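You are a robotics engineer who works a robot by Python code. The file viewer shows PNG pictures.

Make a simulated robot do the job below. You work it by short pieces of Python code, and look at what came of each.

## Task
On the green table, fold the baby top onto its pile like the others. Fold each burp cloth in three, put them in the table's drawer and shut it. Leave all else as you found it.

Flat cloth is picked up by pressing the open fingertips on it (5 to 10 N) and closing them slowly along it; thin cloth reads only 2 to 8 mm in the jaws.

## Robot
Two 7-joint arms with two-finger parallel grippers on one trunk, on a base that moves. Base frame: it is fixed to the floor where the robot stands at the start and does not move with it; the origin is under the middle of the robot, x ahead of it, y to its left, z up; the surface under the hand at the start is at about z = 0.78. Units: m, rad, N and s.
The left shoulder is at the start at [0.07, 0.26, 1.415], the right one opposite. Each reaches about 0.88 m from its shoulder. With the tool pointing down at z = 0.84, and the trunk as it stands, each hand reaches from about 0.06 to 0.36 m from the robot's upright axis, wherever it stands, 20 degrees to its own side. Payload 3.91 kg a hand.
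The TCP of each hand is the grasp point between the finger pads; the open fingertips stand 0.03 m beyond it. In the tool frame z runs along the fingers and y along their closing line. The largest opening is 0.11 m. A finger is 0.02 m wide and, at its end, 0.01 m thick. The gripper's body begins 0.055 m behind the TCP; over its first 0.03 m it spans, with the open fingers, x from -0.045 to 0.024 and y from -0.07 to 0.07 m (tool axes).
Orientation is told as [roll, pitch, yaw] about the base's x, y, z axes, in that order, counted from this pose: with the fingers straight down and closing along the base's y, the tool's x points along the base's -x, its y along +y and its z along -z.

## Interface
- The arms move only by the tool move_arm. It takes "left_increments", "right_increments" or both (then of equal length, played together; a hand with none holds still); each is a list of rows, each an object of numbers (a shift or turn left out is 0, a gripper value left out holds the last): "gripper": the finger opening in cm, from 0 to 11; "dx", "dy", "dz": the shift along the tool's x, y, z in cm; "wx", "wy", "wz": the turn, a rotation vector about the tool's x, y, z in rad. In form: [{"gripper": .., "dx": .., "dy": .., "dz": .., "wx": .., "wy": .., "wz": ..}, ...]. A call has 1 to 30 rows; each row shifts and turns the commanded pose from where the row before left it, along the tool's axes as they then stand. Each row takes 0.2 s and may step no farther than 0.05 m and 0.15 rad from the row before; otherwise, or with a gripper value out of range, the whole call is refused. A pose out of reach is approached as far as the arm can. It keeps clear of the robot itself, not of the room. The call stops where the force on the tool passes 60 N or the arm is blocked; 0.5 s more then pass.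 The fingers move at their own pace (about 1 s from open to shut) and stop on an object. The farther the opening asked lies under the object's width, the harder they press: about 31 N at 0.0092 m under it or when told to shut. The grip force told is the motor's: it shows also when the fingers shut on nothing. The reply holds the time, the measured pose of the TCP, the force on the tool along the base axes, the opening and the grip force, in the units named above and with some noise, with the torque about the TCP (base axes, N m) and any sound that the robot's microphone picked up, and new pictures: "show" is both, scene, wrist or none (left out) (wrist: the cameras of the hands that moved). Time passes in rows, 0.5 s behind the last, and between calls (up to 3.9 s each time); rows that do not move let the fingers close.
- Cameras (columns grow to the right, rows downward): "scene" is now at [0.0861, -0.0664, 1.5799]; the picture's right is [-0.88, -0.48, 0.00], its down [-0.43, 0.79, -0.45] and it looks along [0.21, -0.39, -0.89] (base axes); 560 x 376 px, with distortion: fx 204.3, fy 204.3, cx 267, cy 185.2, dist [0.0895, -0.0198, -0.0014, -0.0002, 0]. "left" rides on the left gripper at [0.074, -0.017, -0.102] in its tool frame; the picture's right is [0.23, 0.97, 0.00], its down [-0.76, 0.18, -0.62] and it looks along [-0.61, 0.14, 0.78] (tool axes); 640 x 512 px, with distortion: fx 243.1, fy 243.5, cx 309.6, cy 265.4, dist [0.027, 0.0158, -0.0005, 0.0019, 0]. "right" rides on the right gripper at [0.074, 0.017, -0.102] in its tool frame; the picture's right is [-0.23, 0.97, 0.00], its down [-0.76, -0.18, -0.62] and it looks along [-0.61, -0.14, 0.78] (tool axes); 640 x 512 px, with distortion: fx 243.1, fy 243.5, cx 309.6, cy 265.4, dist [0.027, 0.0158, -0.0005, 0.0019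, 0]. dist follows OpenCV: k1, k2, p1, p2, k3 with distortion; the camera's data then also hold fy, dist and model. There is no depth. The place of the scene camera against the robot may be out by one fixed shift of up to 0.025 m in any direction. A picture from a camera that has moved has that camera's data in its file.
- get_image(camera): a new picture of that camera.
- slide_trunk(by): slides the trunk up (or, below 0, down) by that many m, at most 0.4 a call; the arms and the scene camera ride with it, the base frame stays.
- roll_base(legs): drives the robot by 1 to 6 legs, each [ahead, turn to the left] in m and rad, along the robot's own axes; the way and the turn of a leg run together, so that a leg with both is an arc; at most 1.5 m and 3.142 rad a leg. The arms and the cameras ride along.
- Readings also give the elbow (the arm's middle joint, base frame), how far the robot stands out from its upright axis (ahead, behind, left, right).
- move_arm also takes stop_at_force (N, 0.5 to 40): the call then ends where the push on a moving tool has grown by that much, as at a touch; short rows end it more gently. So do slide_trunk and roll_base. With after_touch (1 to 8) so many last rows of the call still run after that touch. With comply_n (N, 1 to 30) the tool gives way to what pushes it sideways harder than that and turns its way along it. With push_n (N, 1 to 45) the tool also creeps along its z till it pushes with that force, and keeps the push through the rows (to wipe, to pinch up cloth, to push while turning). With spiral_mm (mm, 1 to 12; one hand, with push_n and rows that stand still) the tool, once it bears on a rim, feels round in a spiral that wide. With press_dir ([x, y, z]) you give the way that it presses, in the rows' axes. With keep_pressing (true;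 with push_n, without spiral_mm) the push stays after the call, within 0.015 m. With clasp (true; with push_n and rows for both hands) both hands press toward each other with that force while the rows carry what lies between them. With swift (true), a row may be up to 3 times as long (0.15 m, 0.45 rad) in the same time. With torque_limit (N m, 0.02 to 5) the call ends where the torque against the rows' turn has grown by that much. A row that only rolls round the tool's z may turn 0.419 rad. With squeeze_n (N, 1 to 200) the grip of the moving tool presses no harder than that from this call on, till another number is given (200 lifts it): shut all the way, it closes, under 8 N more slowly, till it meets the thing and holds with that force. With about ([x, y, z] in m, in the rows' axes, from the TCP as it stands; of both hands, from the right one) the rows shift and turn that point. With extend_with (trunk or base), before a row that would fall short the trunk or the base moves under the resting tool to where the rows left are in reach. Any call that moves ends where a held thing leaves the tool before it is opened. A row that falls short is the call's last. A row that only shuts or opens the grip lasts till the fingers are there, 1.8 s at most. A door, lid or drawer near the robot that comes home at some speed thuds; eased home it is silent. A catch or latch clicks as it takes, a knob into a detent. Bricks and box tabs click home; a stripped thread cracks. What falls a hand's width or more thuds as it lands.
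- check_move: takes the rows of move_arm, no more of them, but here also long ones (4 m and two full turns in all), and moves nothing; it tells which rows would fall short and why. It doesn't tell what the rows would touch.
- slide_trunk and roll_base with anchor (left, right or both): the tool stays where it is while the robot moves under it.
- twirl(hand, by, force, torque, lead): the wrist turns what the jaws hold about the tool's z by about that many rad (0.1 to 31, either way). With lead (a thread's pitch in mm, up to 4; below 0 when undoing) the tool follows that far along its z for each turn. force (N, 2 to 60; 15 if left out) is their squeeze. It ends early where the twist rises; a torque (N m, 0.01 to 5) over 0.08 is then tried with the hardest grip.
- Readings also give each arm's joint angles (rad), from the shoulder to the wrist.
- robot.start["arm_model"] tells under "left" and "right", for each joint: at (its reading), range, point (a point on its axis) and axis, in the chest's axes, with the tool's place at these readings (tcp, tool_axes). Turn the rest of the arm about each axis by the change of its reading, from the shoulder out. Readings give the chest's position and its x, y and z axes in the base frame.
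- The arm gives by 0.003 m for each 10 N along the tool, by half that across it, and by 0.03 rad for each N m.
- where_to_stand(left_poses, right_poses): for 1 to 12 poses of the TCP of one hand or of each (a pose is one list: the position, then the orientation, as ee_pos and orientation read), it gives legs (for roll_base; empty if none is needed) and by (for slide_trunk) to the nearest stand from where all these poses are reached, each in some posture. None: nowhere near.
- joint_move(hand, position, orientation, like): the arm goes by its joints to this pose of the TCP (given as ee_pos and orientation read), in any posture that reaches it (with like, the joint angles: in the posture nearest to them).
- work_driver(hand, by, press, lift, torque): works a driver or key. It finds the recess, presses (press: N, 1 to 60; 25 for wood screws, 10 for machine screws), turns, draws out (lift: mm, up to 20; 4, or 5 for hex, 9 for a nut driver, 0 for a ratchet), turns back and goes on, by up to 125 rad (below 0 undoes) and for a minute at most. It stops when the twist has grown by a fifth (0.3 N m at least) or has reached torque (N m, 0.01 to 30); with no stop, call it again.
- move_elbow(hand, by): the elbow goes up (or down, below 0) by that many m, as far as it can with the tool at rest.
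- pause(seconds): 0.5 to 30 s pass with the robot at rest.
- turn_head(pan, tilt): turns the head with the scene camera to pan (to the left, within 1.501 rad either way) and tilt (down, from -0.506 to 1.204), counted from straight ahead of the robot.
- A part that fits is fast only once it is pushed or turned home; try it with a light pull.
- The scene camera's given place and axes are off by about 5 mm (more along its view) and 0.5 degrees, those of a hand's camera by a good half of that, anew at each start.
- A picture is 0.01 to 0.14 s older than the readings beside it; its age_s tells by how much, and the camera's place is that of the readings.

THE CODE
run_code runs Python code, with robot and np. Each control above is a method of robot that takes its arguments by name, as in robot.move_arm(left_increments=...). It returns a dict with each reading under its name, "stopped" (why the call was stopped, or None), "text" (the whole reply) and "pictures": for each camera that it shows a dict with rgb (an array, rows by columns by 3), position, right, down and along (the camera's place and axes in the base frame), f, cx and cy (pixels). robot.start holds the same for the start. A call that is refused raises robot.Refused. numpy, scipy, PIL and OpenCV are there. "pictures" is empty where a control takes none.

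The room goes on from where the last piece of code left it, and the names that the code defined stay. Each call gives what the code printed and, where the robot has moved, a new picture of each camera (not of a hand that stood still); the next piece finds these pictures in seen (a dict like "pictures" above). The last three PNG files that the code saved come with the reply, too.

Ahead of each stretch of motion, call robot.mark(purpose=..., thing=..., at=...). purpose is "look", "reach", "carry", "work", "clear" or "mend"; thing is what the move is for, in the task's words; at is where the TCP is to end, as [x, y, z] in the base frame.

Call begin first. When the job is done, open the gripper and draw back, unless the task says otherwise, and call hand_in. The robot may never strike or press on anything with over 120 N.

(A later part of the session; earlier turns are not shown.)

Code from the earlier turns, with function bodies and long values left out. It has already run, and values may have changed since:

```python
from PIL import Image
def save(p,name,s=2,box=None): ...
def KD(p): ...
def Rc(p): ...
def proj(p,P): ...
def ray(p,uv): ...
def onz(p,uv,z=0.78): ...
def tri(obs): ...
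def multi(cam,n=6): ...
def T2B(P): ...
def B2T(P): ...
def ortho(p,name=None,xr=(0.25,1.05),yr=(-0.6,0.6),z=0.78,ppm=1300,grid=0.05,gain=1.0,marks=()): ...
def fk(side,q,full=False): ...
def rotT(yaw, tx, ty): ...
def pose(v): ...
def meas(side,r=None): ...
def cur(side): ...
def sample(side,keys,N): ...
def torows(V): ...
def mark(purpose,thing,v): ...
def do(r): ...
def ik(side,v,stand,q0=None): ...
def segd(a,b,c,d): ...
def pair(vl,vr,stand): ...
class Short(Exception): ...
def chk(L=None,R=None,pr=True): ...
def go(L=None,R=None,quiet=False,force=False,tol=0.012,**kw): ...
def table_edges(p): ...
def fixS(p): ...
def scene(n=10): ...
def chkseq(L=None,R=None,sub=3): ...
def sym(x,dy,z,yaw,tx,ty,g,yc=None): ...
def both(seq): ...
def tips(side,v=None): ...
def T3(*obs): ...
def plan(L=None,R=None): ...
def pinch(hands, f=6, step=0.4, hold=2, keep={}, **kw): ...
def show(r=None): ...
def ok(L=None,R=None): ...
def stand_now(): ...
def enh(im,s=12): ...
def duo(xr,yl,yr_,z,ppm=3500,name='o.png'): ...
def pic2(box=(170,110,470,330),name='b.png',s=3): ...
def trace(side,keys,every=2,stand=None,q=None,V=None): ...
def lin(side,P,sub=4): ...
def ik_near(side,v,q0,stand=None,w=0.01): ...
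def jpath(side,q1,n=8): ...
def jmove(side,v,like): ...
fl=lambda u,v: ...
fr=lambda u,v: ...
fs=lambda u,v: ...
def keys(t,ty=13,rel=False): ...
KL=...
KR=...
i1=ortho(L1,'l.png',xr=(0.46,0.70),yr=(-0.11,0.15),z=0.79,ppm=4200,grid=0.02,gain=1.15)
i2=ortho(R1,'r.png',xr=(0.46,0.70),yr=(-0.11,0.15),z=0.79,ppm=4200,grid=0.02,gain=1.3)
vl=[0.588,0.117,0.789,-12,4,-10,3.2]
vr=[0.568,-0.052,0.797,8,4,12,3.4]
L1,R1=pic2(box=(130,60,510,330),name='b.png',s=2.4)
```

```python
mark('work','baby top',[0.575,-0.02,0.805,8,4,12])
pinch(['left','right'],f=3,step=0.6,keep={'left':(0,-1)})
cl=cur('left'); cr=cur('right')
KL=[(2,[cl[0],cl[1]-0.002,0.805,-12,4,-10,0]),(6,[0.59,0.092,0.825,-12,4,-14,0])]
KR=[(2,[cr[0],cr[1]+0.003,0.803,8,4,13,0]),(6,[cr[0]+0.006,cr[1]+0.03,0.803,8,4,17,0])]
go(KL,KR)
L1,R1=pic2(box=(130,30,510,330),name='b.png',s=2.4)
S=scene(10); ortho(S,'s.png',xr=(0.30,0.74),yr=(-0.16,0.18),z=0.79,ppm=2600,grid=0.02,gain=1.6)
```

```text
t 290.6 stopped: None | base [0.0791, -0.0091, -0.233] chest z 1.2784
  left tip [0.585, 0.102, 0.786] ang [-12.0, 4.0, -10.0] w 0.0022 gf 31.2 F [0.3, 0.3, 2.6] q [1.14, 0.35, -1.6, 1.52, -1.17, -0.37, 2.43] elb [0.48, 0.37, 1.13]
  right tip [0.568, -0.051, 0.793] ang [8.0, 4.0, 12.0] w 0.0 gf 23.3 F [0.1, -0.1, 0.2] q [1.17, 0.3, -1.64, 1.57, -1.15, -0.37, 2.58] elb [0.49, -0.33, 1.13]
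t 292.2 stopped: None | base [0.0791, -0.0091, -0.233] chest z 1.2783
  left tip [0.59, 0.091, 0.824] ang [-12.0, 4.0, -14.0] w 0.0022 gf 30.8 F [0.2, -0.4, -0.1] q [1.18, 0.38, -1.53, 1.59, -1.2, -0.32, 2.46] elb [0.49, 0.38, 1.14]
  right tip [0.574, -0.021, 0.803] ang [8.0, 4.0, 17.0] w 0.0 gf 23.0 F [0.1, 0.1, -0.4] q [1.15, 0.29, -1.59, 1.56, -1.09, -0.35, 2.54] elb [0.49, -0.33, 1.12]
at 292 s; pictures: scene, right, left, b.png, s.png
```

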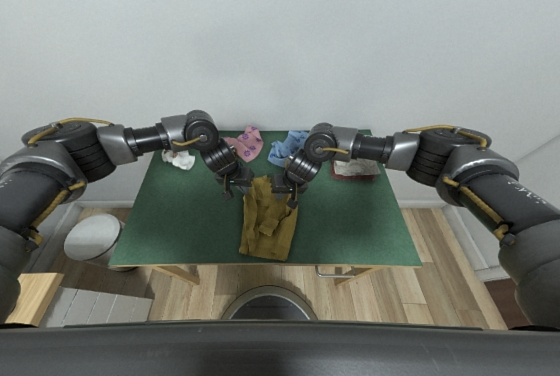

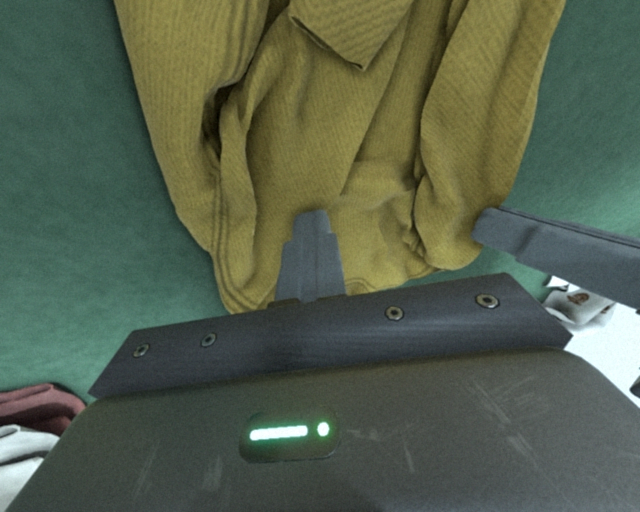

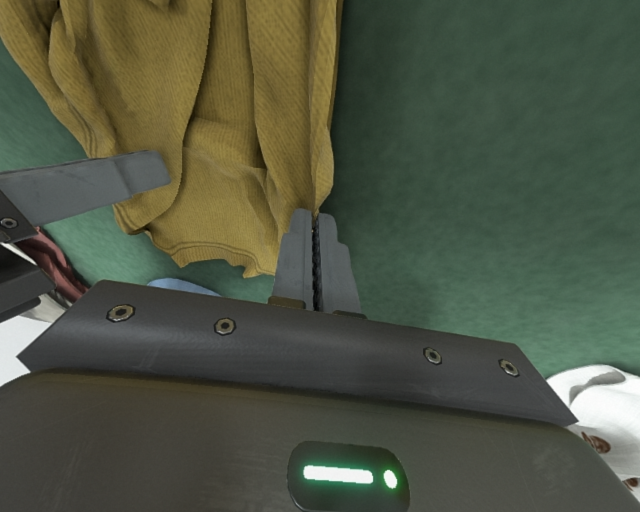

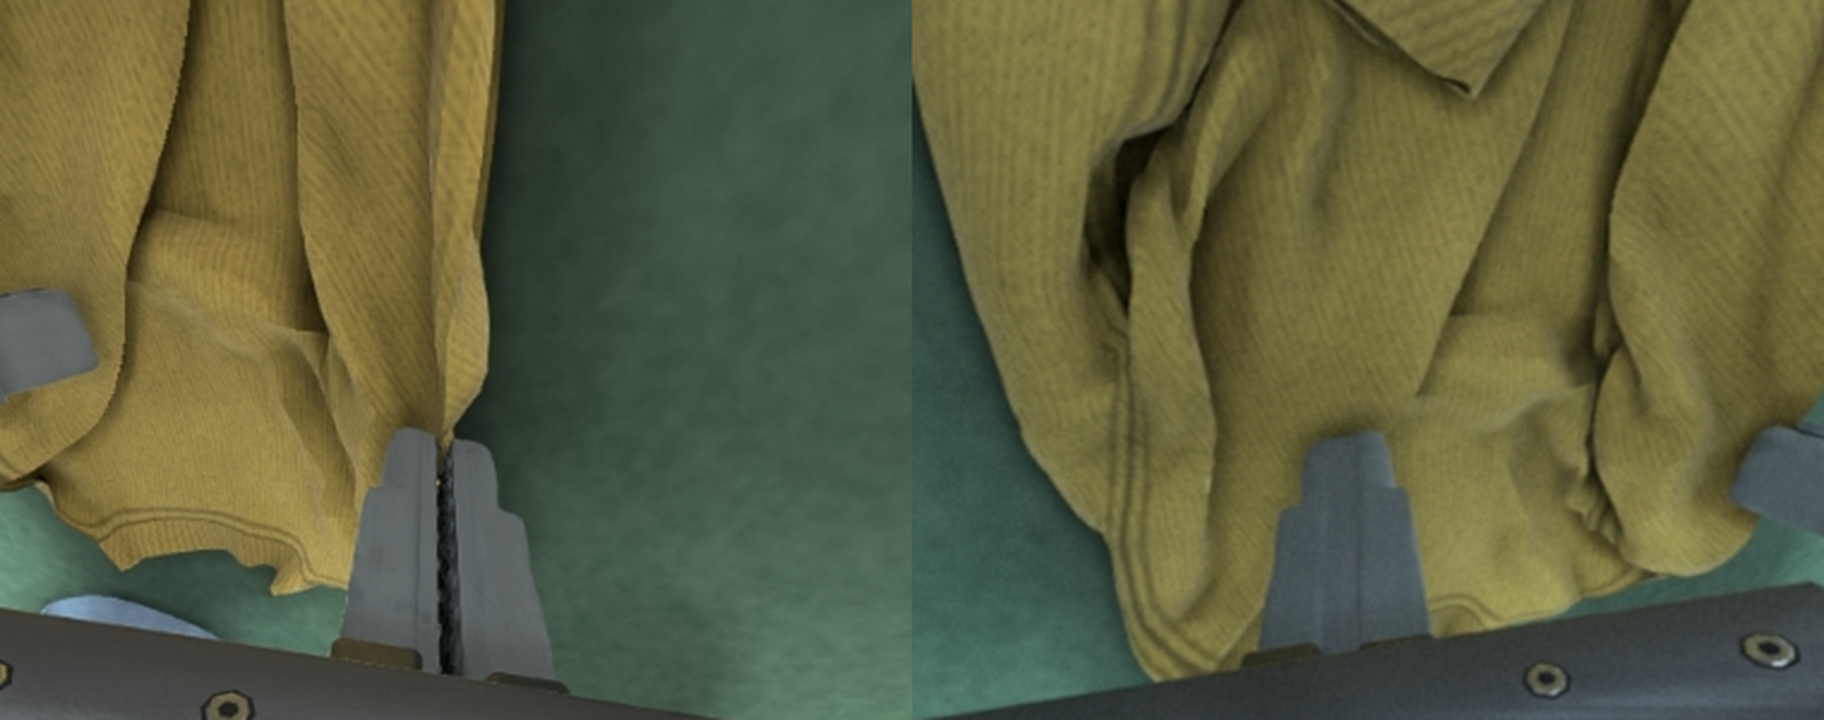

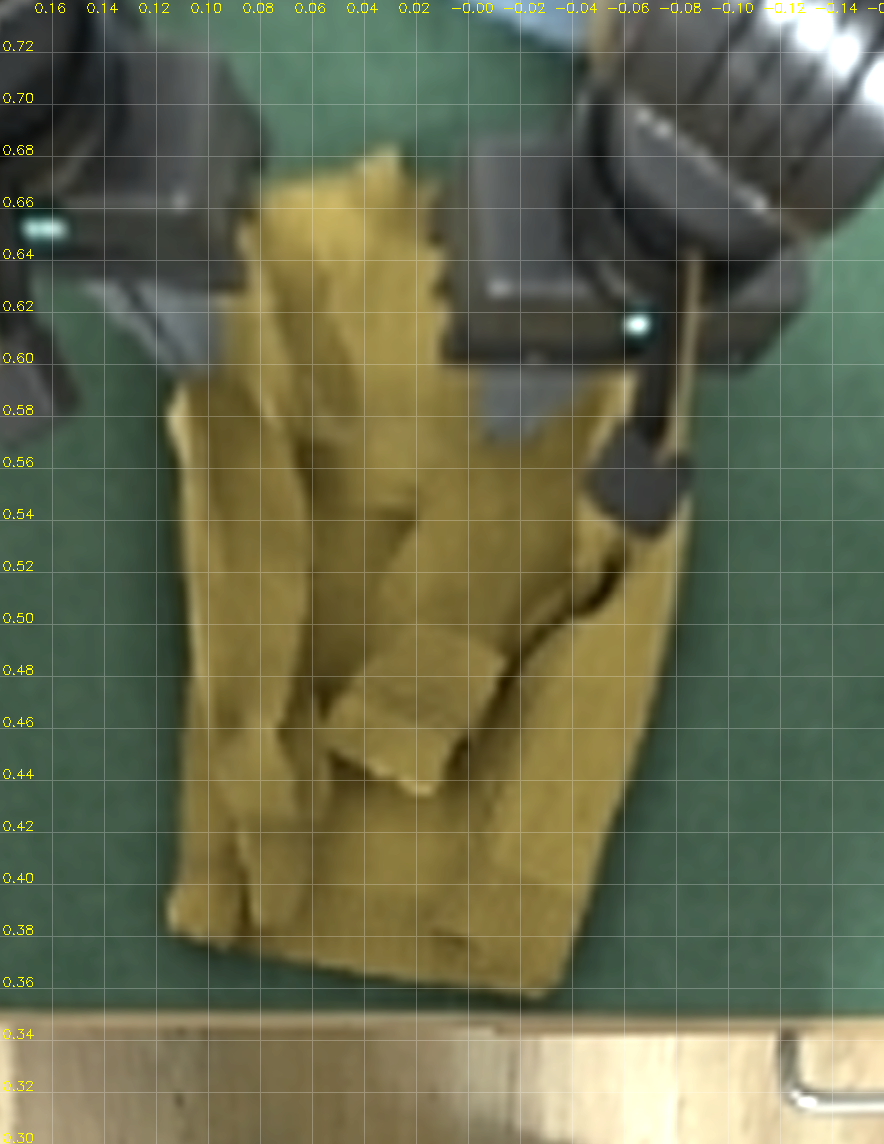

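```python
vr=[0.548,-0.056,0.789,0,4,8,3.6]
mark('mend','baby top',vr)
go(R=[(2,[0.565,-0.038,0.812,5,4,13,3.6]),(4,[0.55,-0.055,0.806,1,4,9,3.6]),(6,vr)])
Ra=multi('right',2)
pinch(['right'],f=3,step=0.6)
cr=cur('right')
mark('work','baby top',[cr[0]+0.005,cr[1]+0.03,0.803,0,4,14])
go(R=[(2,[cr[0],cr[1]+0.004,0.801,0,4,9,0]),(5,[cr[0]+0.005,cr[1]+0.028,0.803,0,4,15,0])])
save(Ra,'r.png',2.4,box=(130,30,510,330))
L1,R1=pic2(box=(130,30,510,330),name='b.png',s=2.4)
S=scene(10); ortho(S,'s.png',xr=(0.30,0.74),yr=(-0.16,0.18),z=0.79,ppm=2600,grid=0.02,gain=1.6)
```

```text
t 293.9 stopped: None | base [0.0791, -0.0091, -0.233] chest z 1.2784
  left tip [0.59, 0.092, 0.824] ang [-12.0, 4.0, -14.0] w 0.0022 gf 31.5 F [0.0, -0.5, -0.1] q [1.18, 0.38, -1.54, 1.59, -1.2, -0.32, 2.46] elb [0.49, 0.38, 1.14]
  right tip [0.548, -0.056, 0.789] ang [0.0, 4.0, 8.0] w 0.0359 gf 0.1 F [-0.2, 0.1, 1.4] q [1.14, 0.28, -1.62, 1.62, -1.24, -0.45, 2.81] elb [0.49, -0.33, 1.12]
t 305.8 stopped: None | base [0.0791, -0.0091, -0.233] chest z 1.2784
  left tip [0.59, 0.092, 0.824] ang [-12.0, 4.0, -14.0] w 0.0022 gf 30.9 F [0.1, -0.6, -0.1] q [1.18, 0.38, -1.54, 1.59, -1.2, -0.32, 2.46] elb [0.49, 0.38, 1.14]
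  right tip [0.548, -0.056, 0.787] ang [0.0, 4.0, 8.0] w 0.0043 gf 5.5 F [-0.2, 0.1, 2.4] q [1.14, 0.28, -1.62, 1.61, -1.24, -0.45, 2.81] elb [0.49, -0.32, 1.12]
t 307.1 stopped: None | base [0.0791, -0.0091, -0.233] chest z 1.2783
  left tip [0.59, 0.092, 0.824] ang [-12.0, 4.0, -14.0] w 0.0022 gf 30.9 F [-0.0, -0.4, -0.4] q [1.18, 0.38, -1.53, 1.59, -1.2, -0.32, 2.46] elb [0.49, 0.38, 1.14]
  right tip [0.553, -0.028, 0.801] ang [-0.0, 4.0, 15.0] w 0.0042 gf 5.2 F [-0.0, 0.2, 0.1] q [1.12, 0.3, -1.56, 1.62, -1.17, -0.41, 2.75] elb [0.48, -0.33, 1.12]
at 307 s; pictures: scene, right, r.png, b.png, s.png
```

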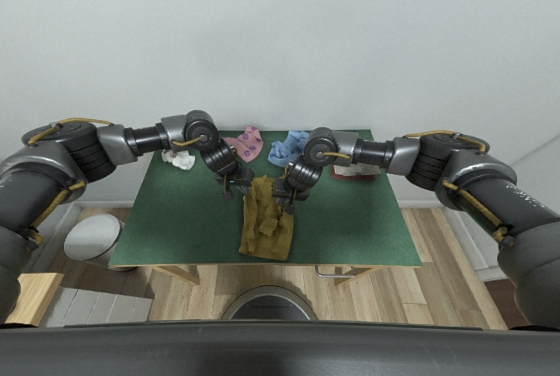

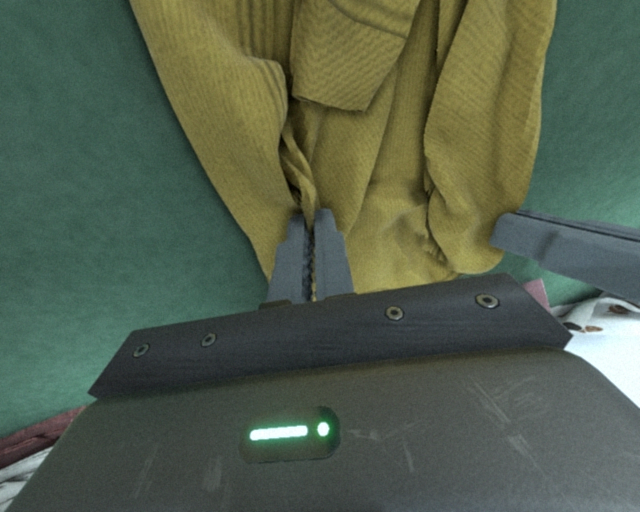

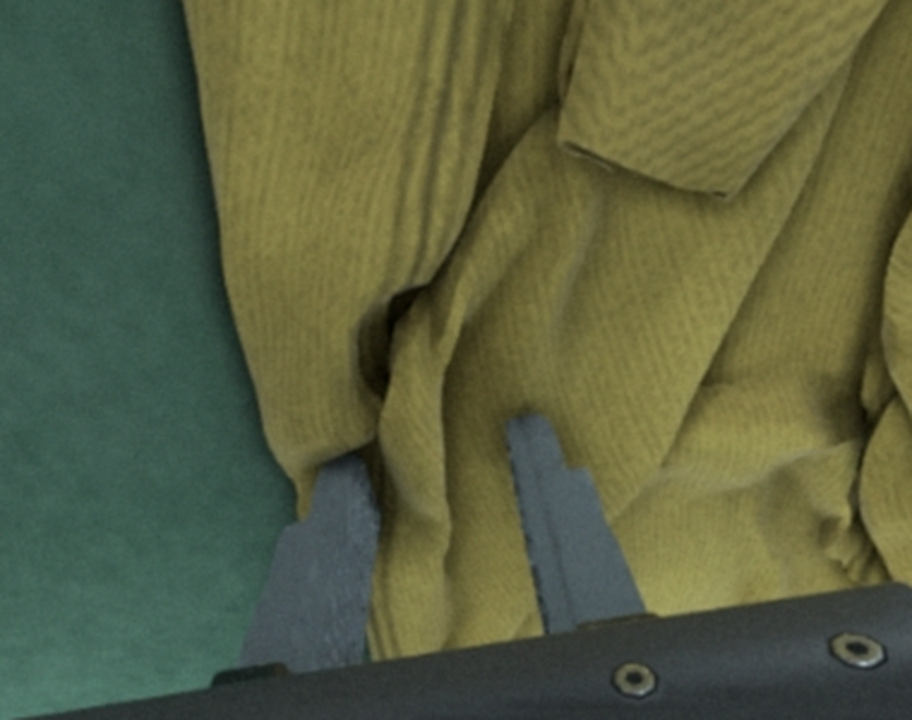

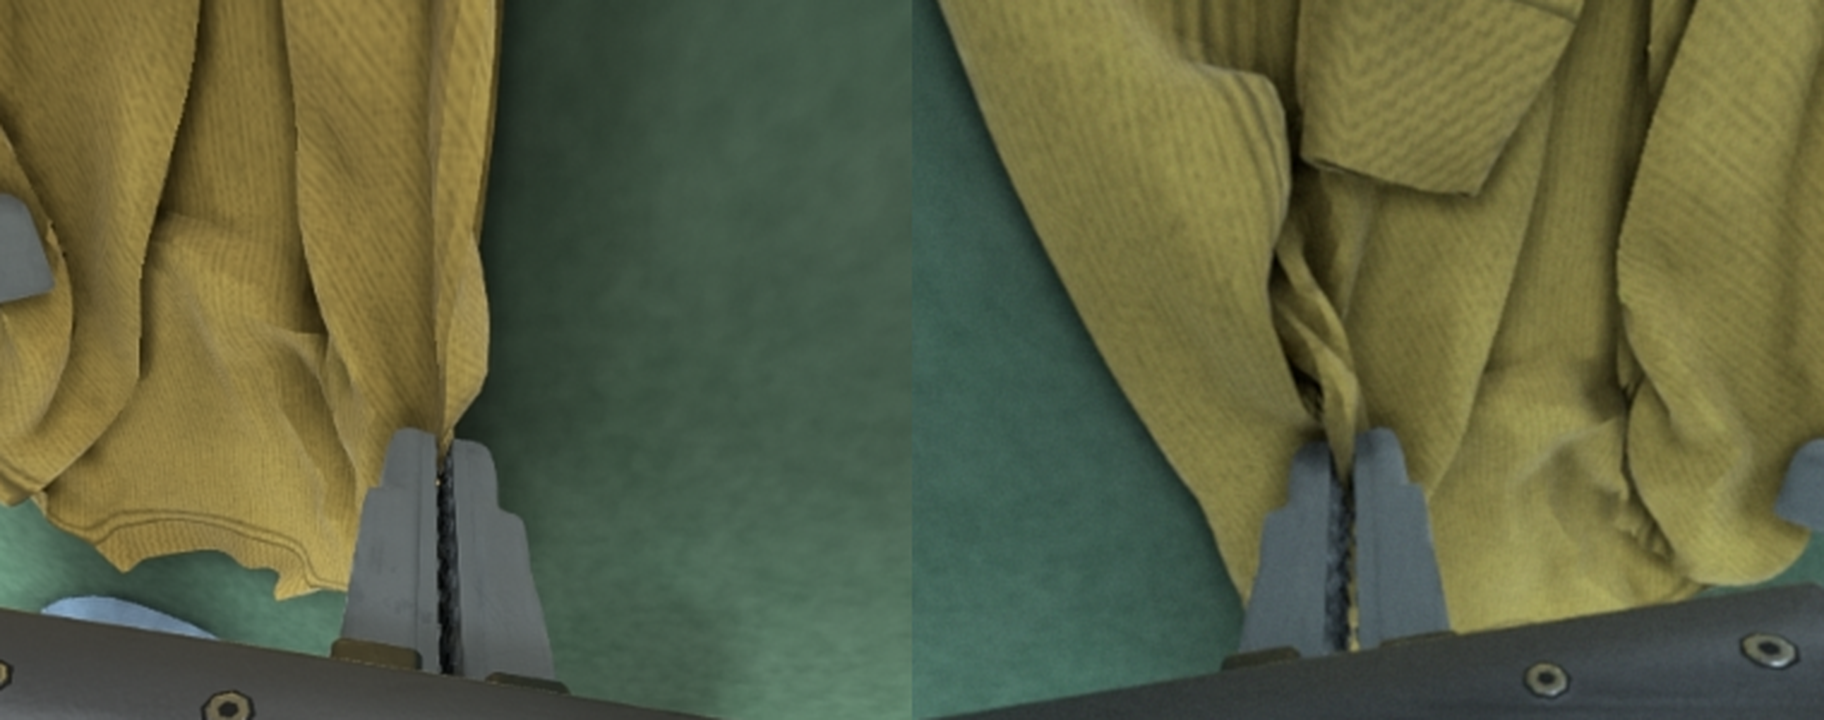

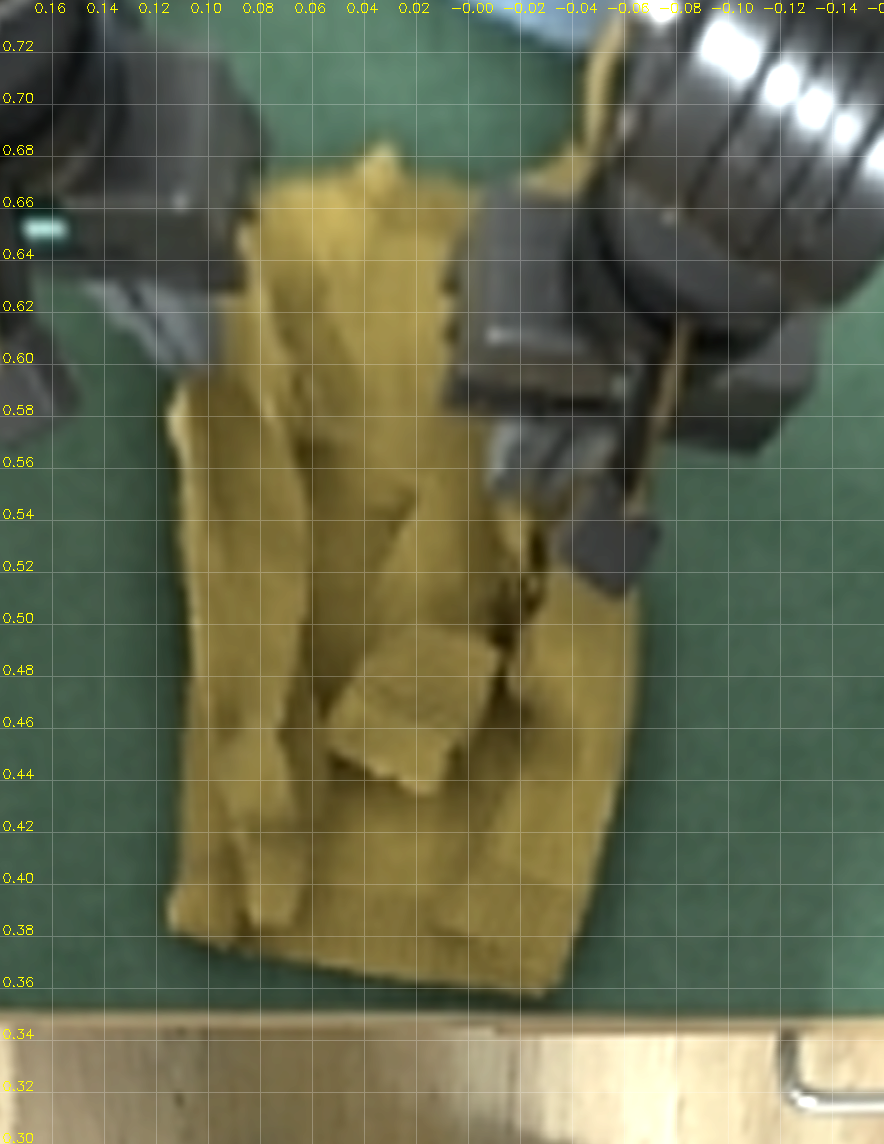

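```python
KR=[(1,[0.554,-0.024,0.796,0,4,15,0]),(3,[0.554,-0.018,0.796,0,4,15,2.6]),(4,[0.554,-0.018,0.800,0,4,15,2.6]),(6,[0.56,-0.04,0.84,10,4,18,3.0]),(10,[0.60,-0.12,0.87,50,2,18,3.6]),(15,[0.64,-0.13,0.87,82,0,18,3.6])]
cl=cur('left')
KL=[(6,cl),(9,[0.59,0.06,0.835,-12,4,-10,0]),(12,[0.586,0.022,0.82,-12,4,-4,0]),(15,[0.583,0.003,0.802,-12,4,0,0])]
mark('work','baby top',KL[-1][1])
if chk(KL,KR):
    go(KL,KR)
    L1,R1=pic2(box=(130,0,510,330),name='b.png',s=2.4)
    S=scene(10); ortho(S,'s.png',xr=(0.30,0.74),yr=(-0.16,0.18),z=0.79,ppm=2600,grid=0.02,gain=1.6)
```

```text
CHECK: every row is in reach
t 311.7 stopped: None | base [0.0791, -0.0091, -0.233] chest z 1.2792
  left tip [0.583, 0.003, 0.803] ang [-12.0, 4.0, 0.0] w 0.0022 gf 31.5 F [0.0, -0.5, 0.0] q [1.26, -0.04, -1.74, 1.26, -1.31, -0.32, 2.65] elb [0.51, 0.22, 1.16]
  right tip [0.641, -0.13, 0.87] ang [82.0, 0.0, 18.0] w 0.036 gf 0.0 F [0.0, 0.4, -0.2] q [1.38, 0.48, -1.68, 1.47, -1.09, 0.02, 1.1] elb [0.49, -0.4, 1.21]
at 312 s; pictures: scene, right, left, b.png, s.png
```

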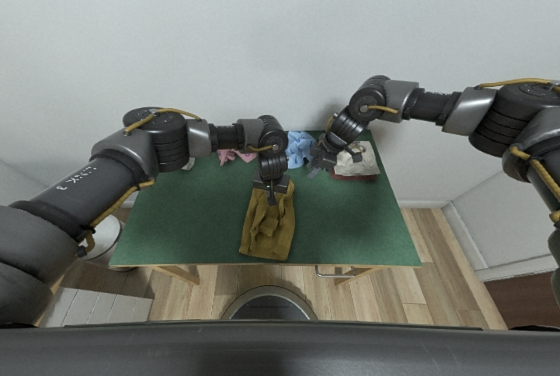

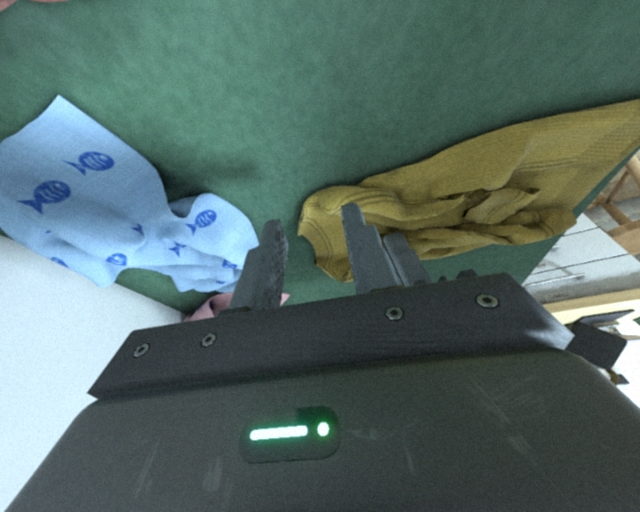

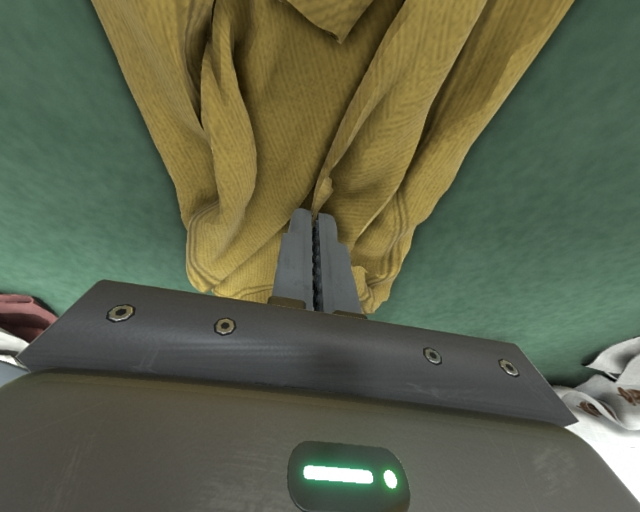

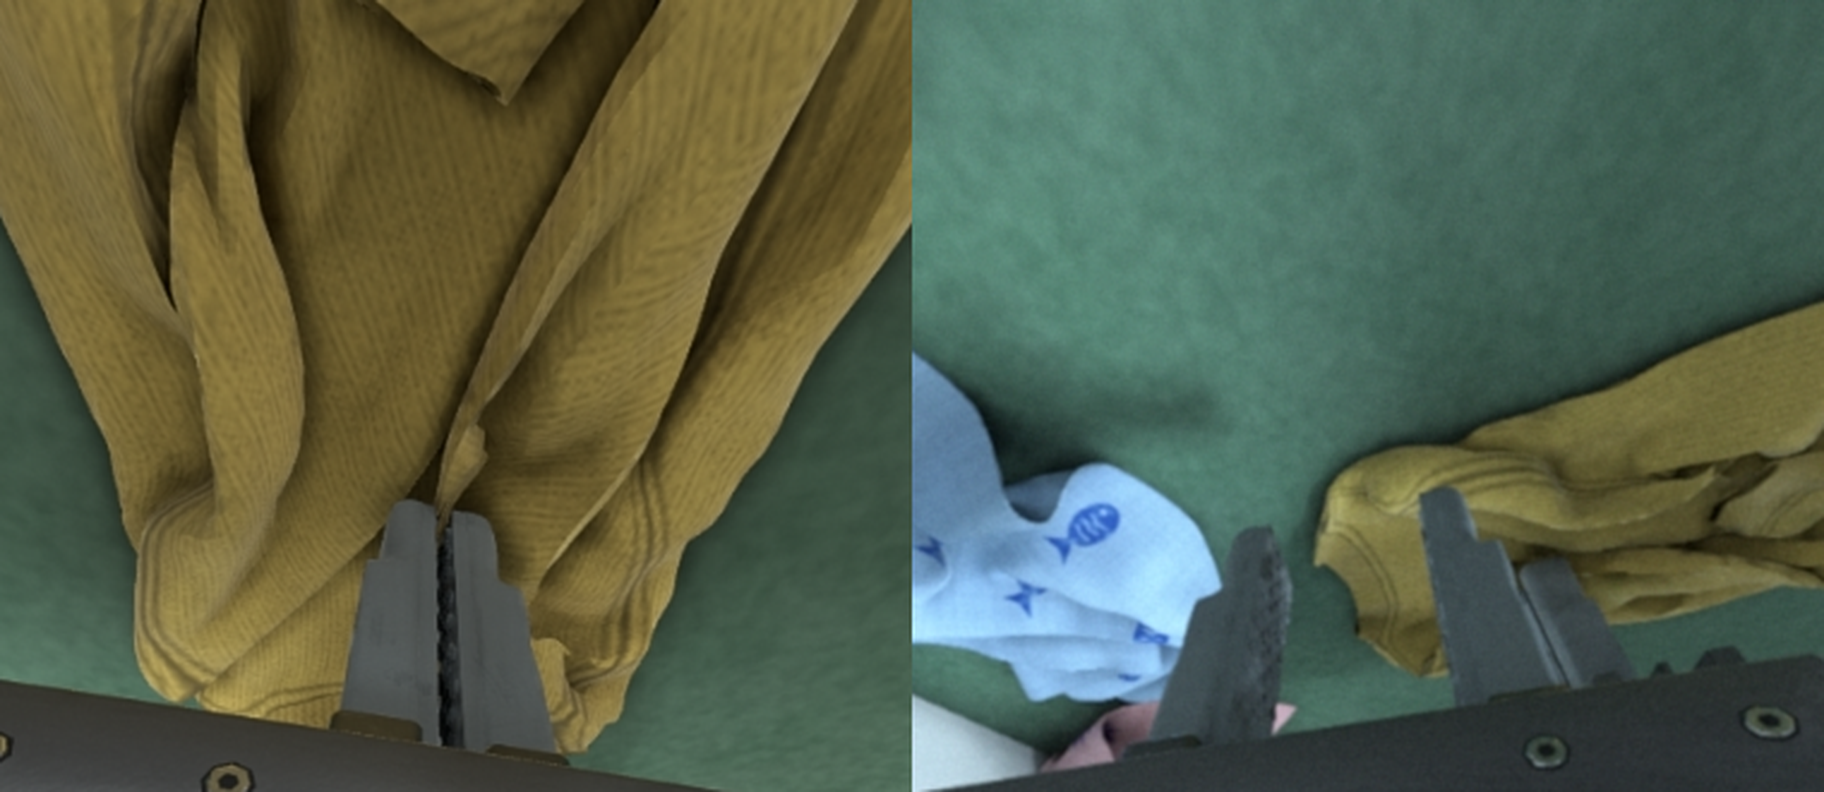

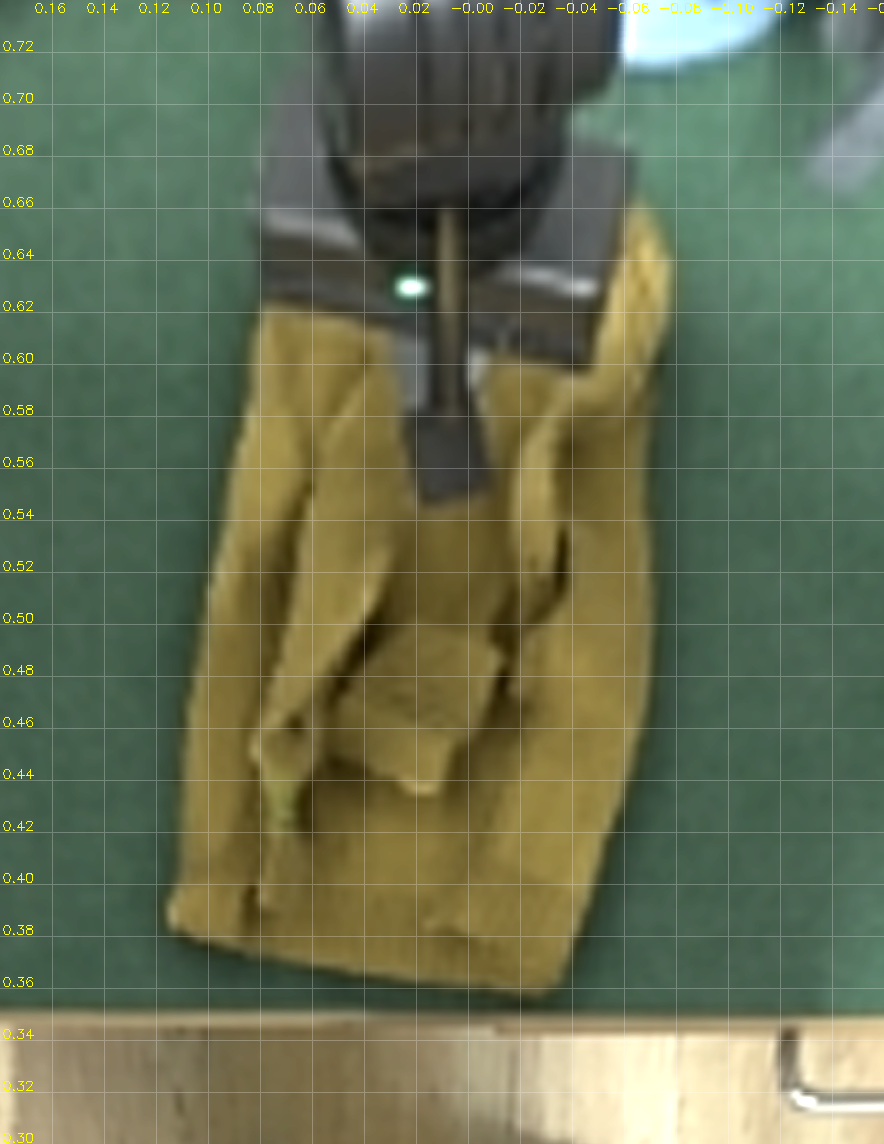

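```python
KL=[(1,[0.583,0.002,0.797,-12,4,0,0]),(3,[0.581,-0.013,0.797,-12,4,0,2.8]),(4,[0.58,-0.018,0.80,-12,4,0,2.8]),(6,[0.575,-0.02,0.835,-14,4,-2,3.0]),(10,[0.50,0.01,0.85,-22,6,-6,3.2])]
mark('reach','baby top',[0.485,0.012,0.80,-22,0,-4])
if chk(KL):
    go(KL)
    L1=multi('left',4); R1=multi('right',4)
    ortho(L1,'l.png',xr=(0.36,0.70),yr=(-0.11,0.15),z=0.795,ppm=3400,grid=0.02,gain=1.15,marks=tips('left'))
    save(L1,'b.png',2.4,box=(130,0,510,330))
    S=scene(10); ortho(S,'s.png',xr=(0.30,0.74),yr=(-0.16,0.18),z=0.79,ppm=2600,grid=0.02,gain=1.6)
```

```text
CHECK: every row is in reach
t 314.3 stopped: None | base [0.0791, -0.0091, -0.233] chest z 1.2778
  left tip [0.501, 0.011, 0.85] ang [-22.0, 6.0, -6.0] w 0.0312 gf 0.1 F [0.3, -0.7, -0.5] q [1.37, 0.07, -1.81, 1.82, -1.27, -0.37, 2.92] elb [0.52, 0.27, 1.19]
  right tip [0.64, -0.13, 0.87] ang [82.0, 0.0, 18.0] w 0.036 gf 0.0 F [-0.2, 0.6, -0.1] q [1.38, 0.48, -1.68, 1.47, -1.09, 0.02, 1.11] elb [0.49, -0.4, 1.21]
at 314 s; pictures: scene, left, l.png, b.png, s.png
```

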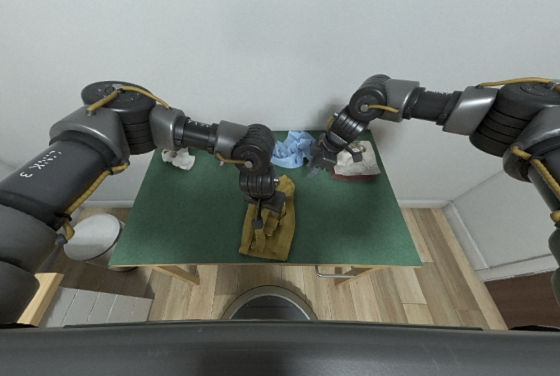

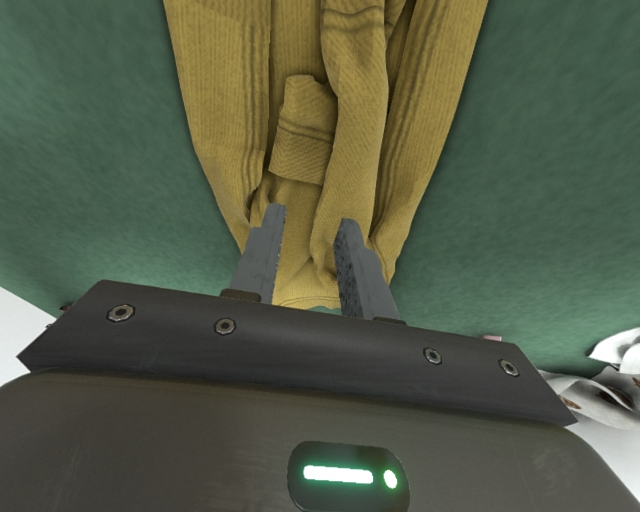

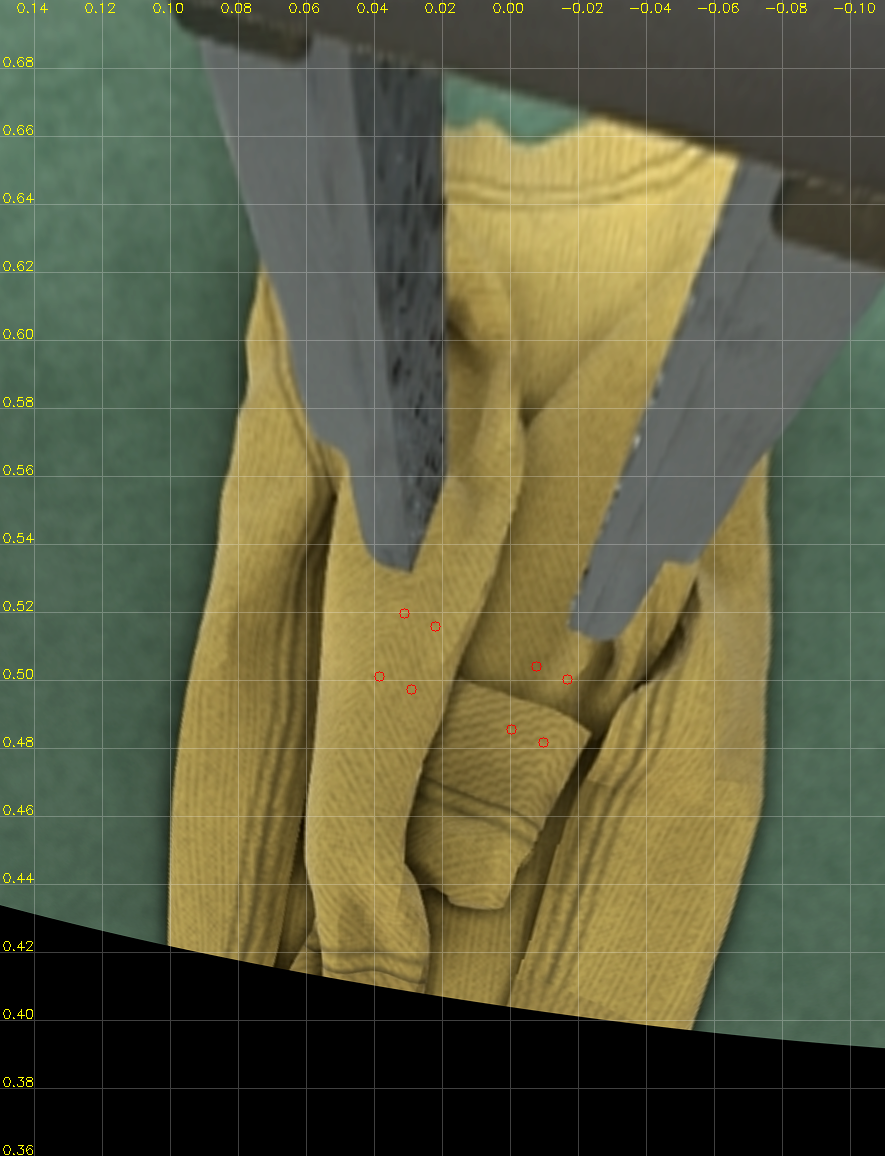

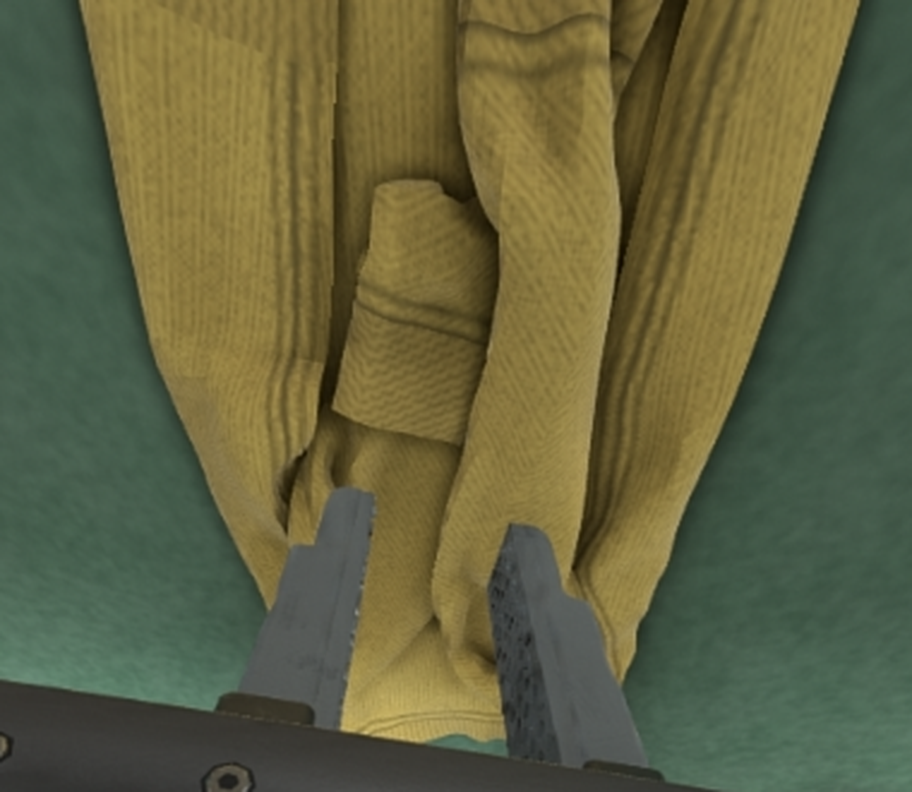

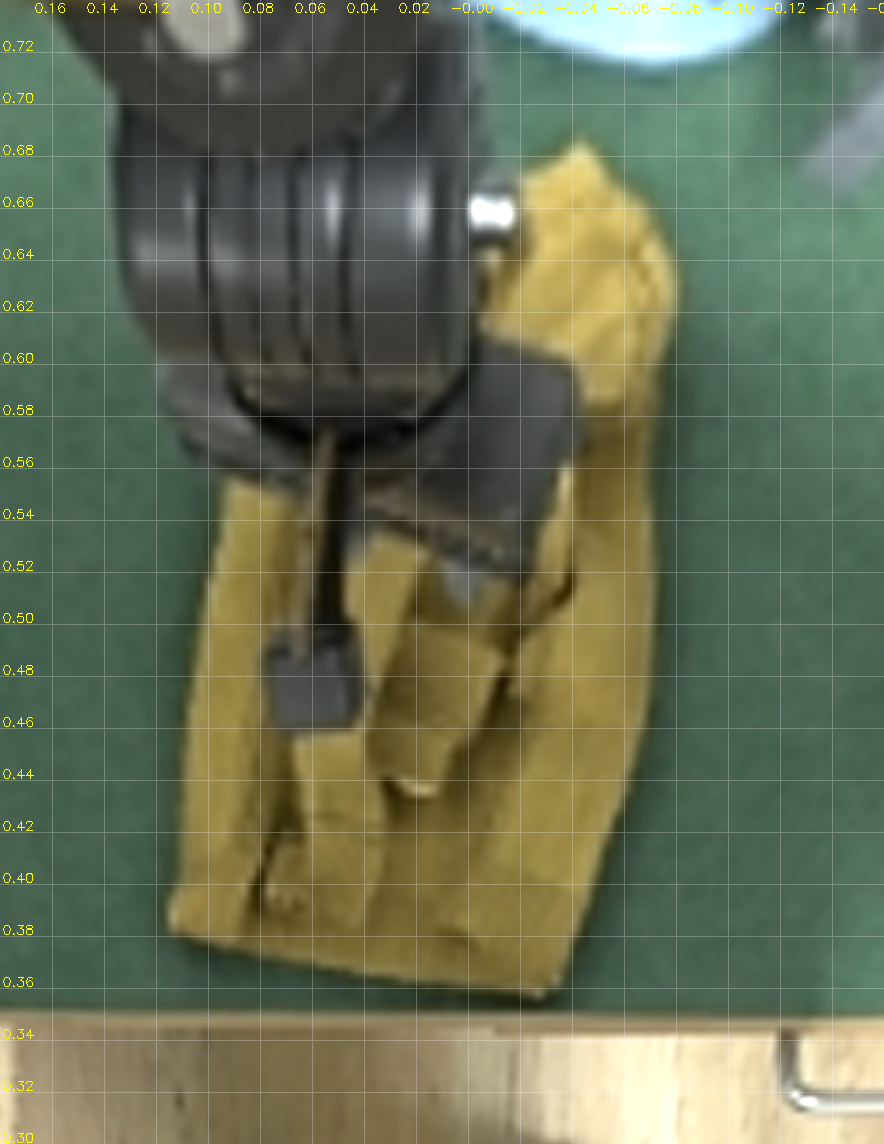

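```python
vl=[0.668,0.055,0.835,-99,-2,-14,3.6]; vr=[0.652,-0.072,0.835,81,-2,14,3.6]
KL=[(5,[0.58,0.05,0.865,-58,3,-11,3.6]),(11,vl)]; KR=[(5,cur('right')),(11,vr)]
mark('reach','baby top',vl)
if chk(KL,KR):
    go(KL,KR)
    L1,R1=duo((0.56,0.74),(-0.03,0.13),(-0.14,0.02),0.79,ppm=5000)
    pic2(box=(130,60,510,330),name='b.png',s=2.4)
    S=scene(10); ortho(S,'s.png',xr=(0.30,0.74),yr=(-0.16,0.18),z=0.79,ppm=2600,grid=0.02,gain=1.6)
```

```text
CHECK: every row is in reach
t 317.4 stopped: None | base [0.0791, -0.0091, -0.233] chest z 1.2787
  left tip [0.668, 0.054, 0.835] ang [-99.0, -2.0, -14.0] w 0.0342 gf 0.1 F [0.3, -0.8, -0.3] q [1.46, 0.1, -2.02, 1.12, -0.91, 0.24, 0.94] elb [0.53, 0.28, 1.22]
  right tip [0.652, -0.072, 0.835] ang [81.0, -2.0, 14.0] w 0.036 gf 0.0 F [-0.1, 0.7, -0.2] q [1.36, 0.25, -1.75, 1.23, -1.09, 0.05, 1.13] elb [0.51, -0.31, 1.19]
at 317 s; pictures: scene, right, left, o.png, b.png, s.png
```

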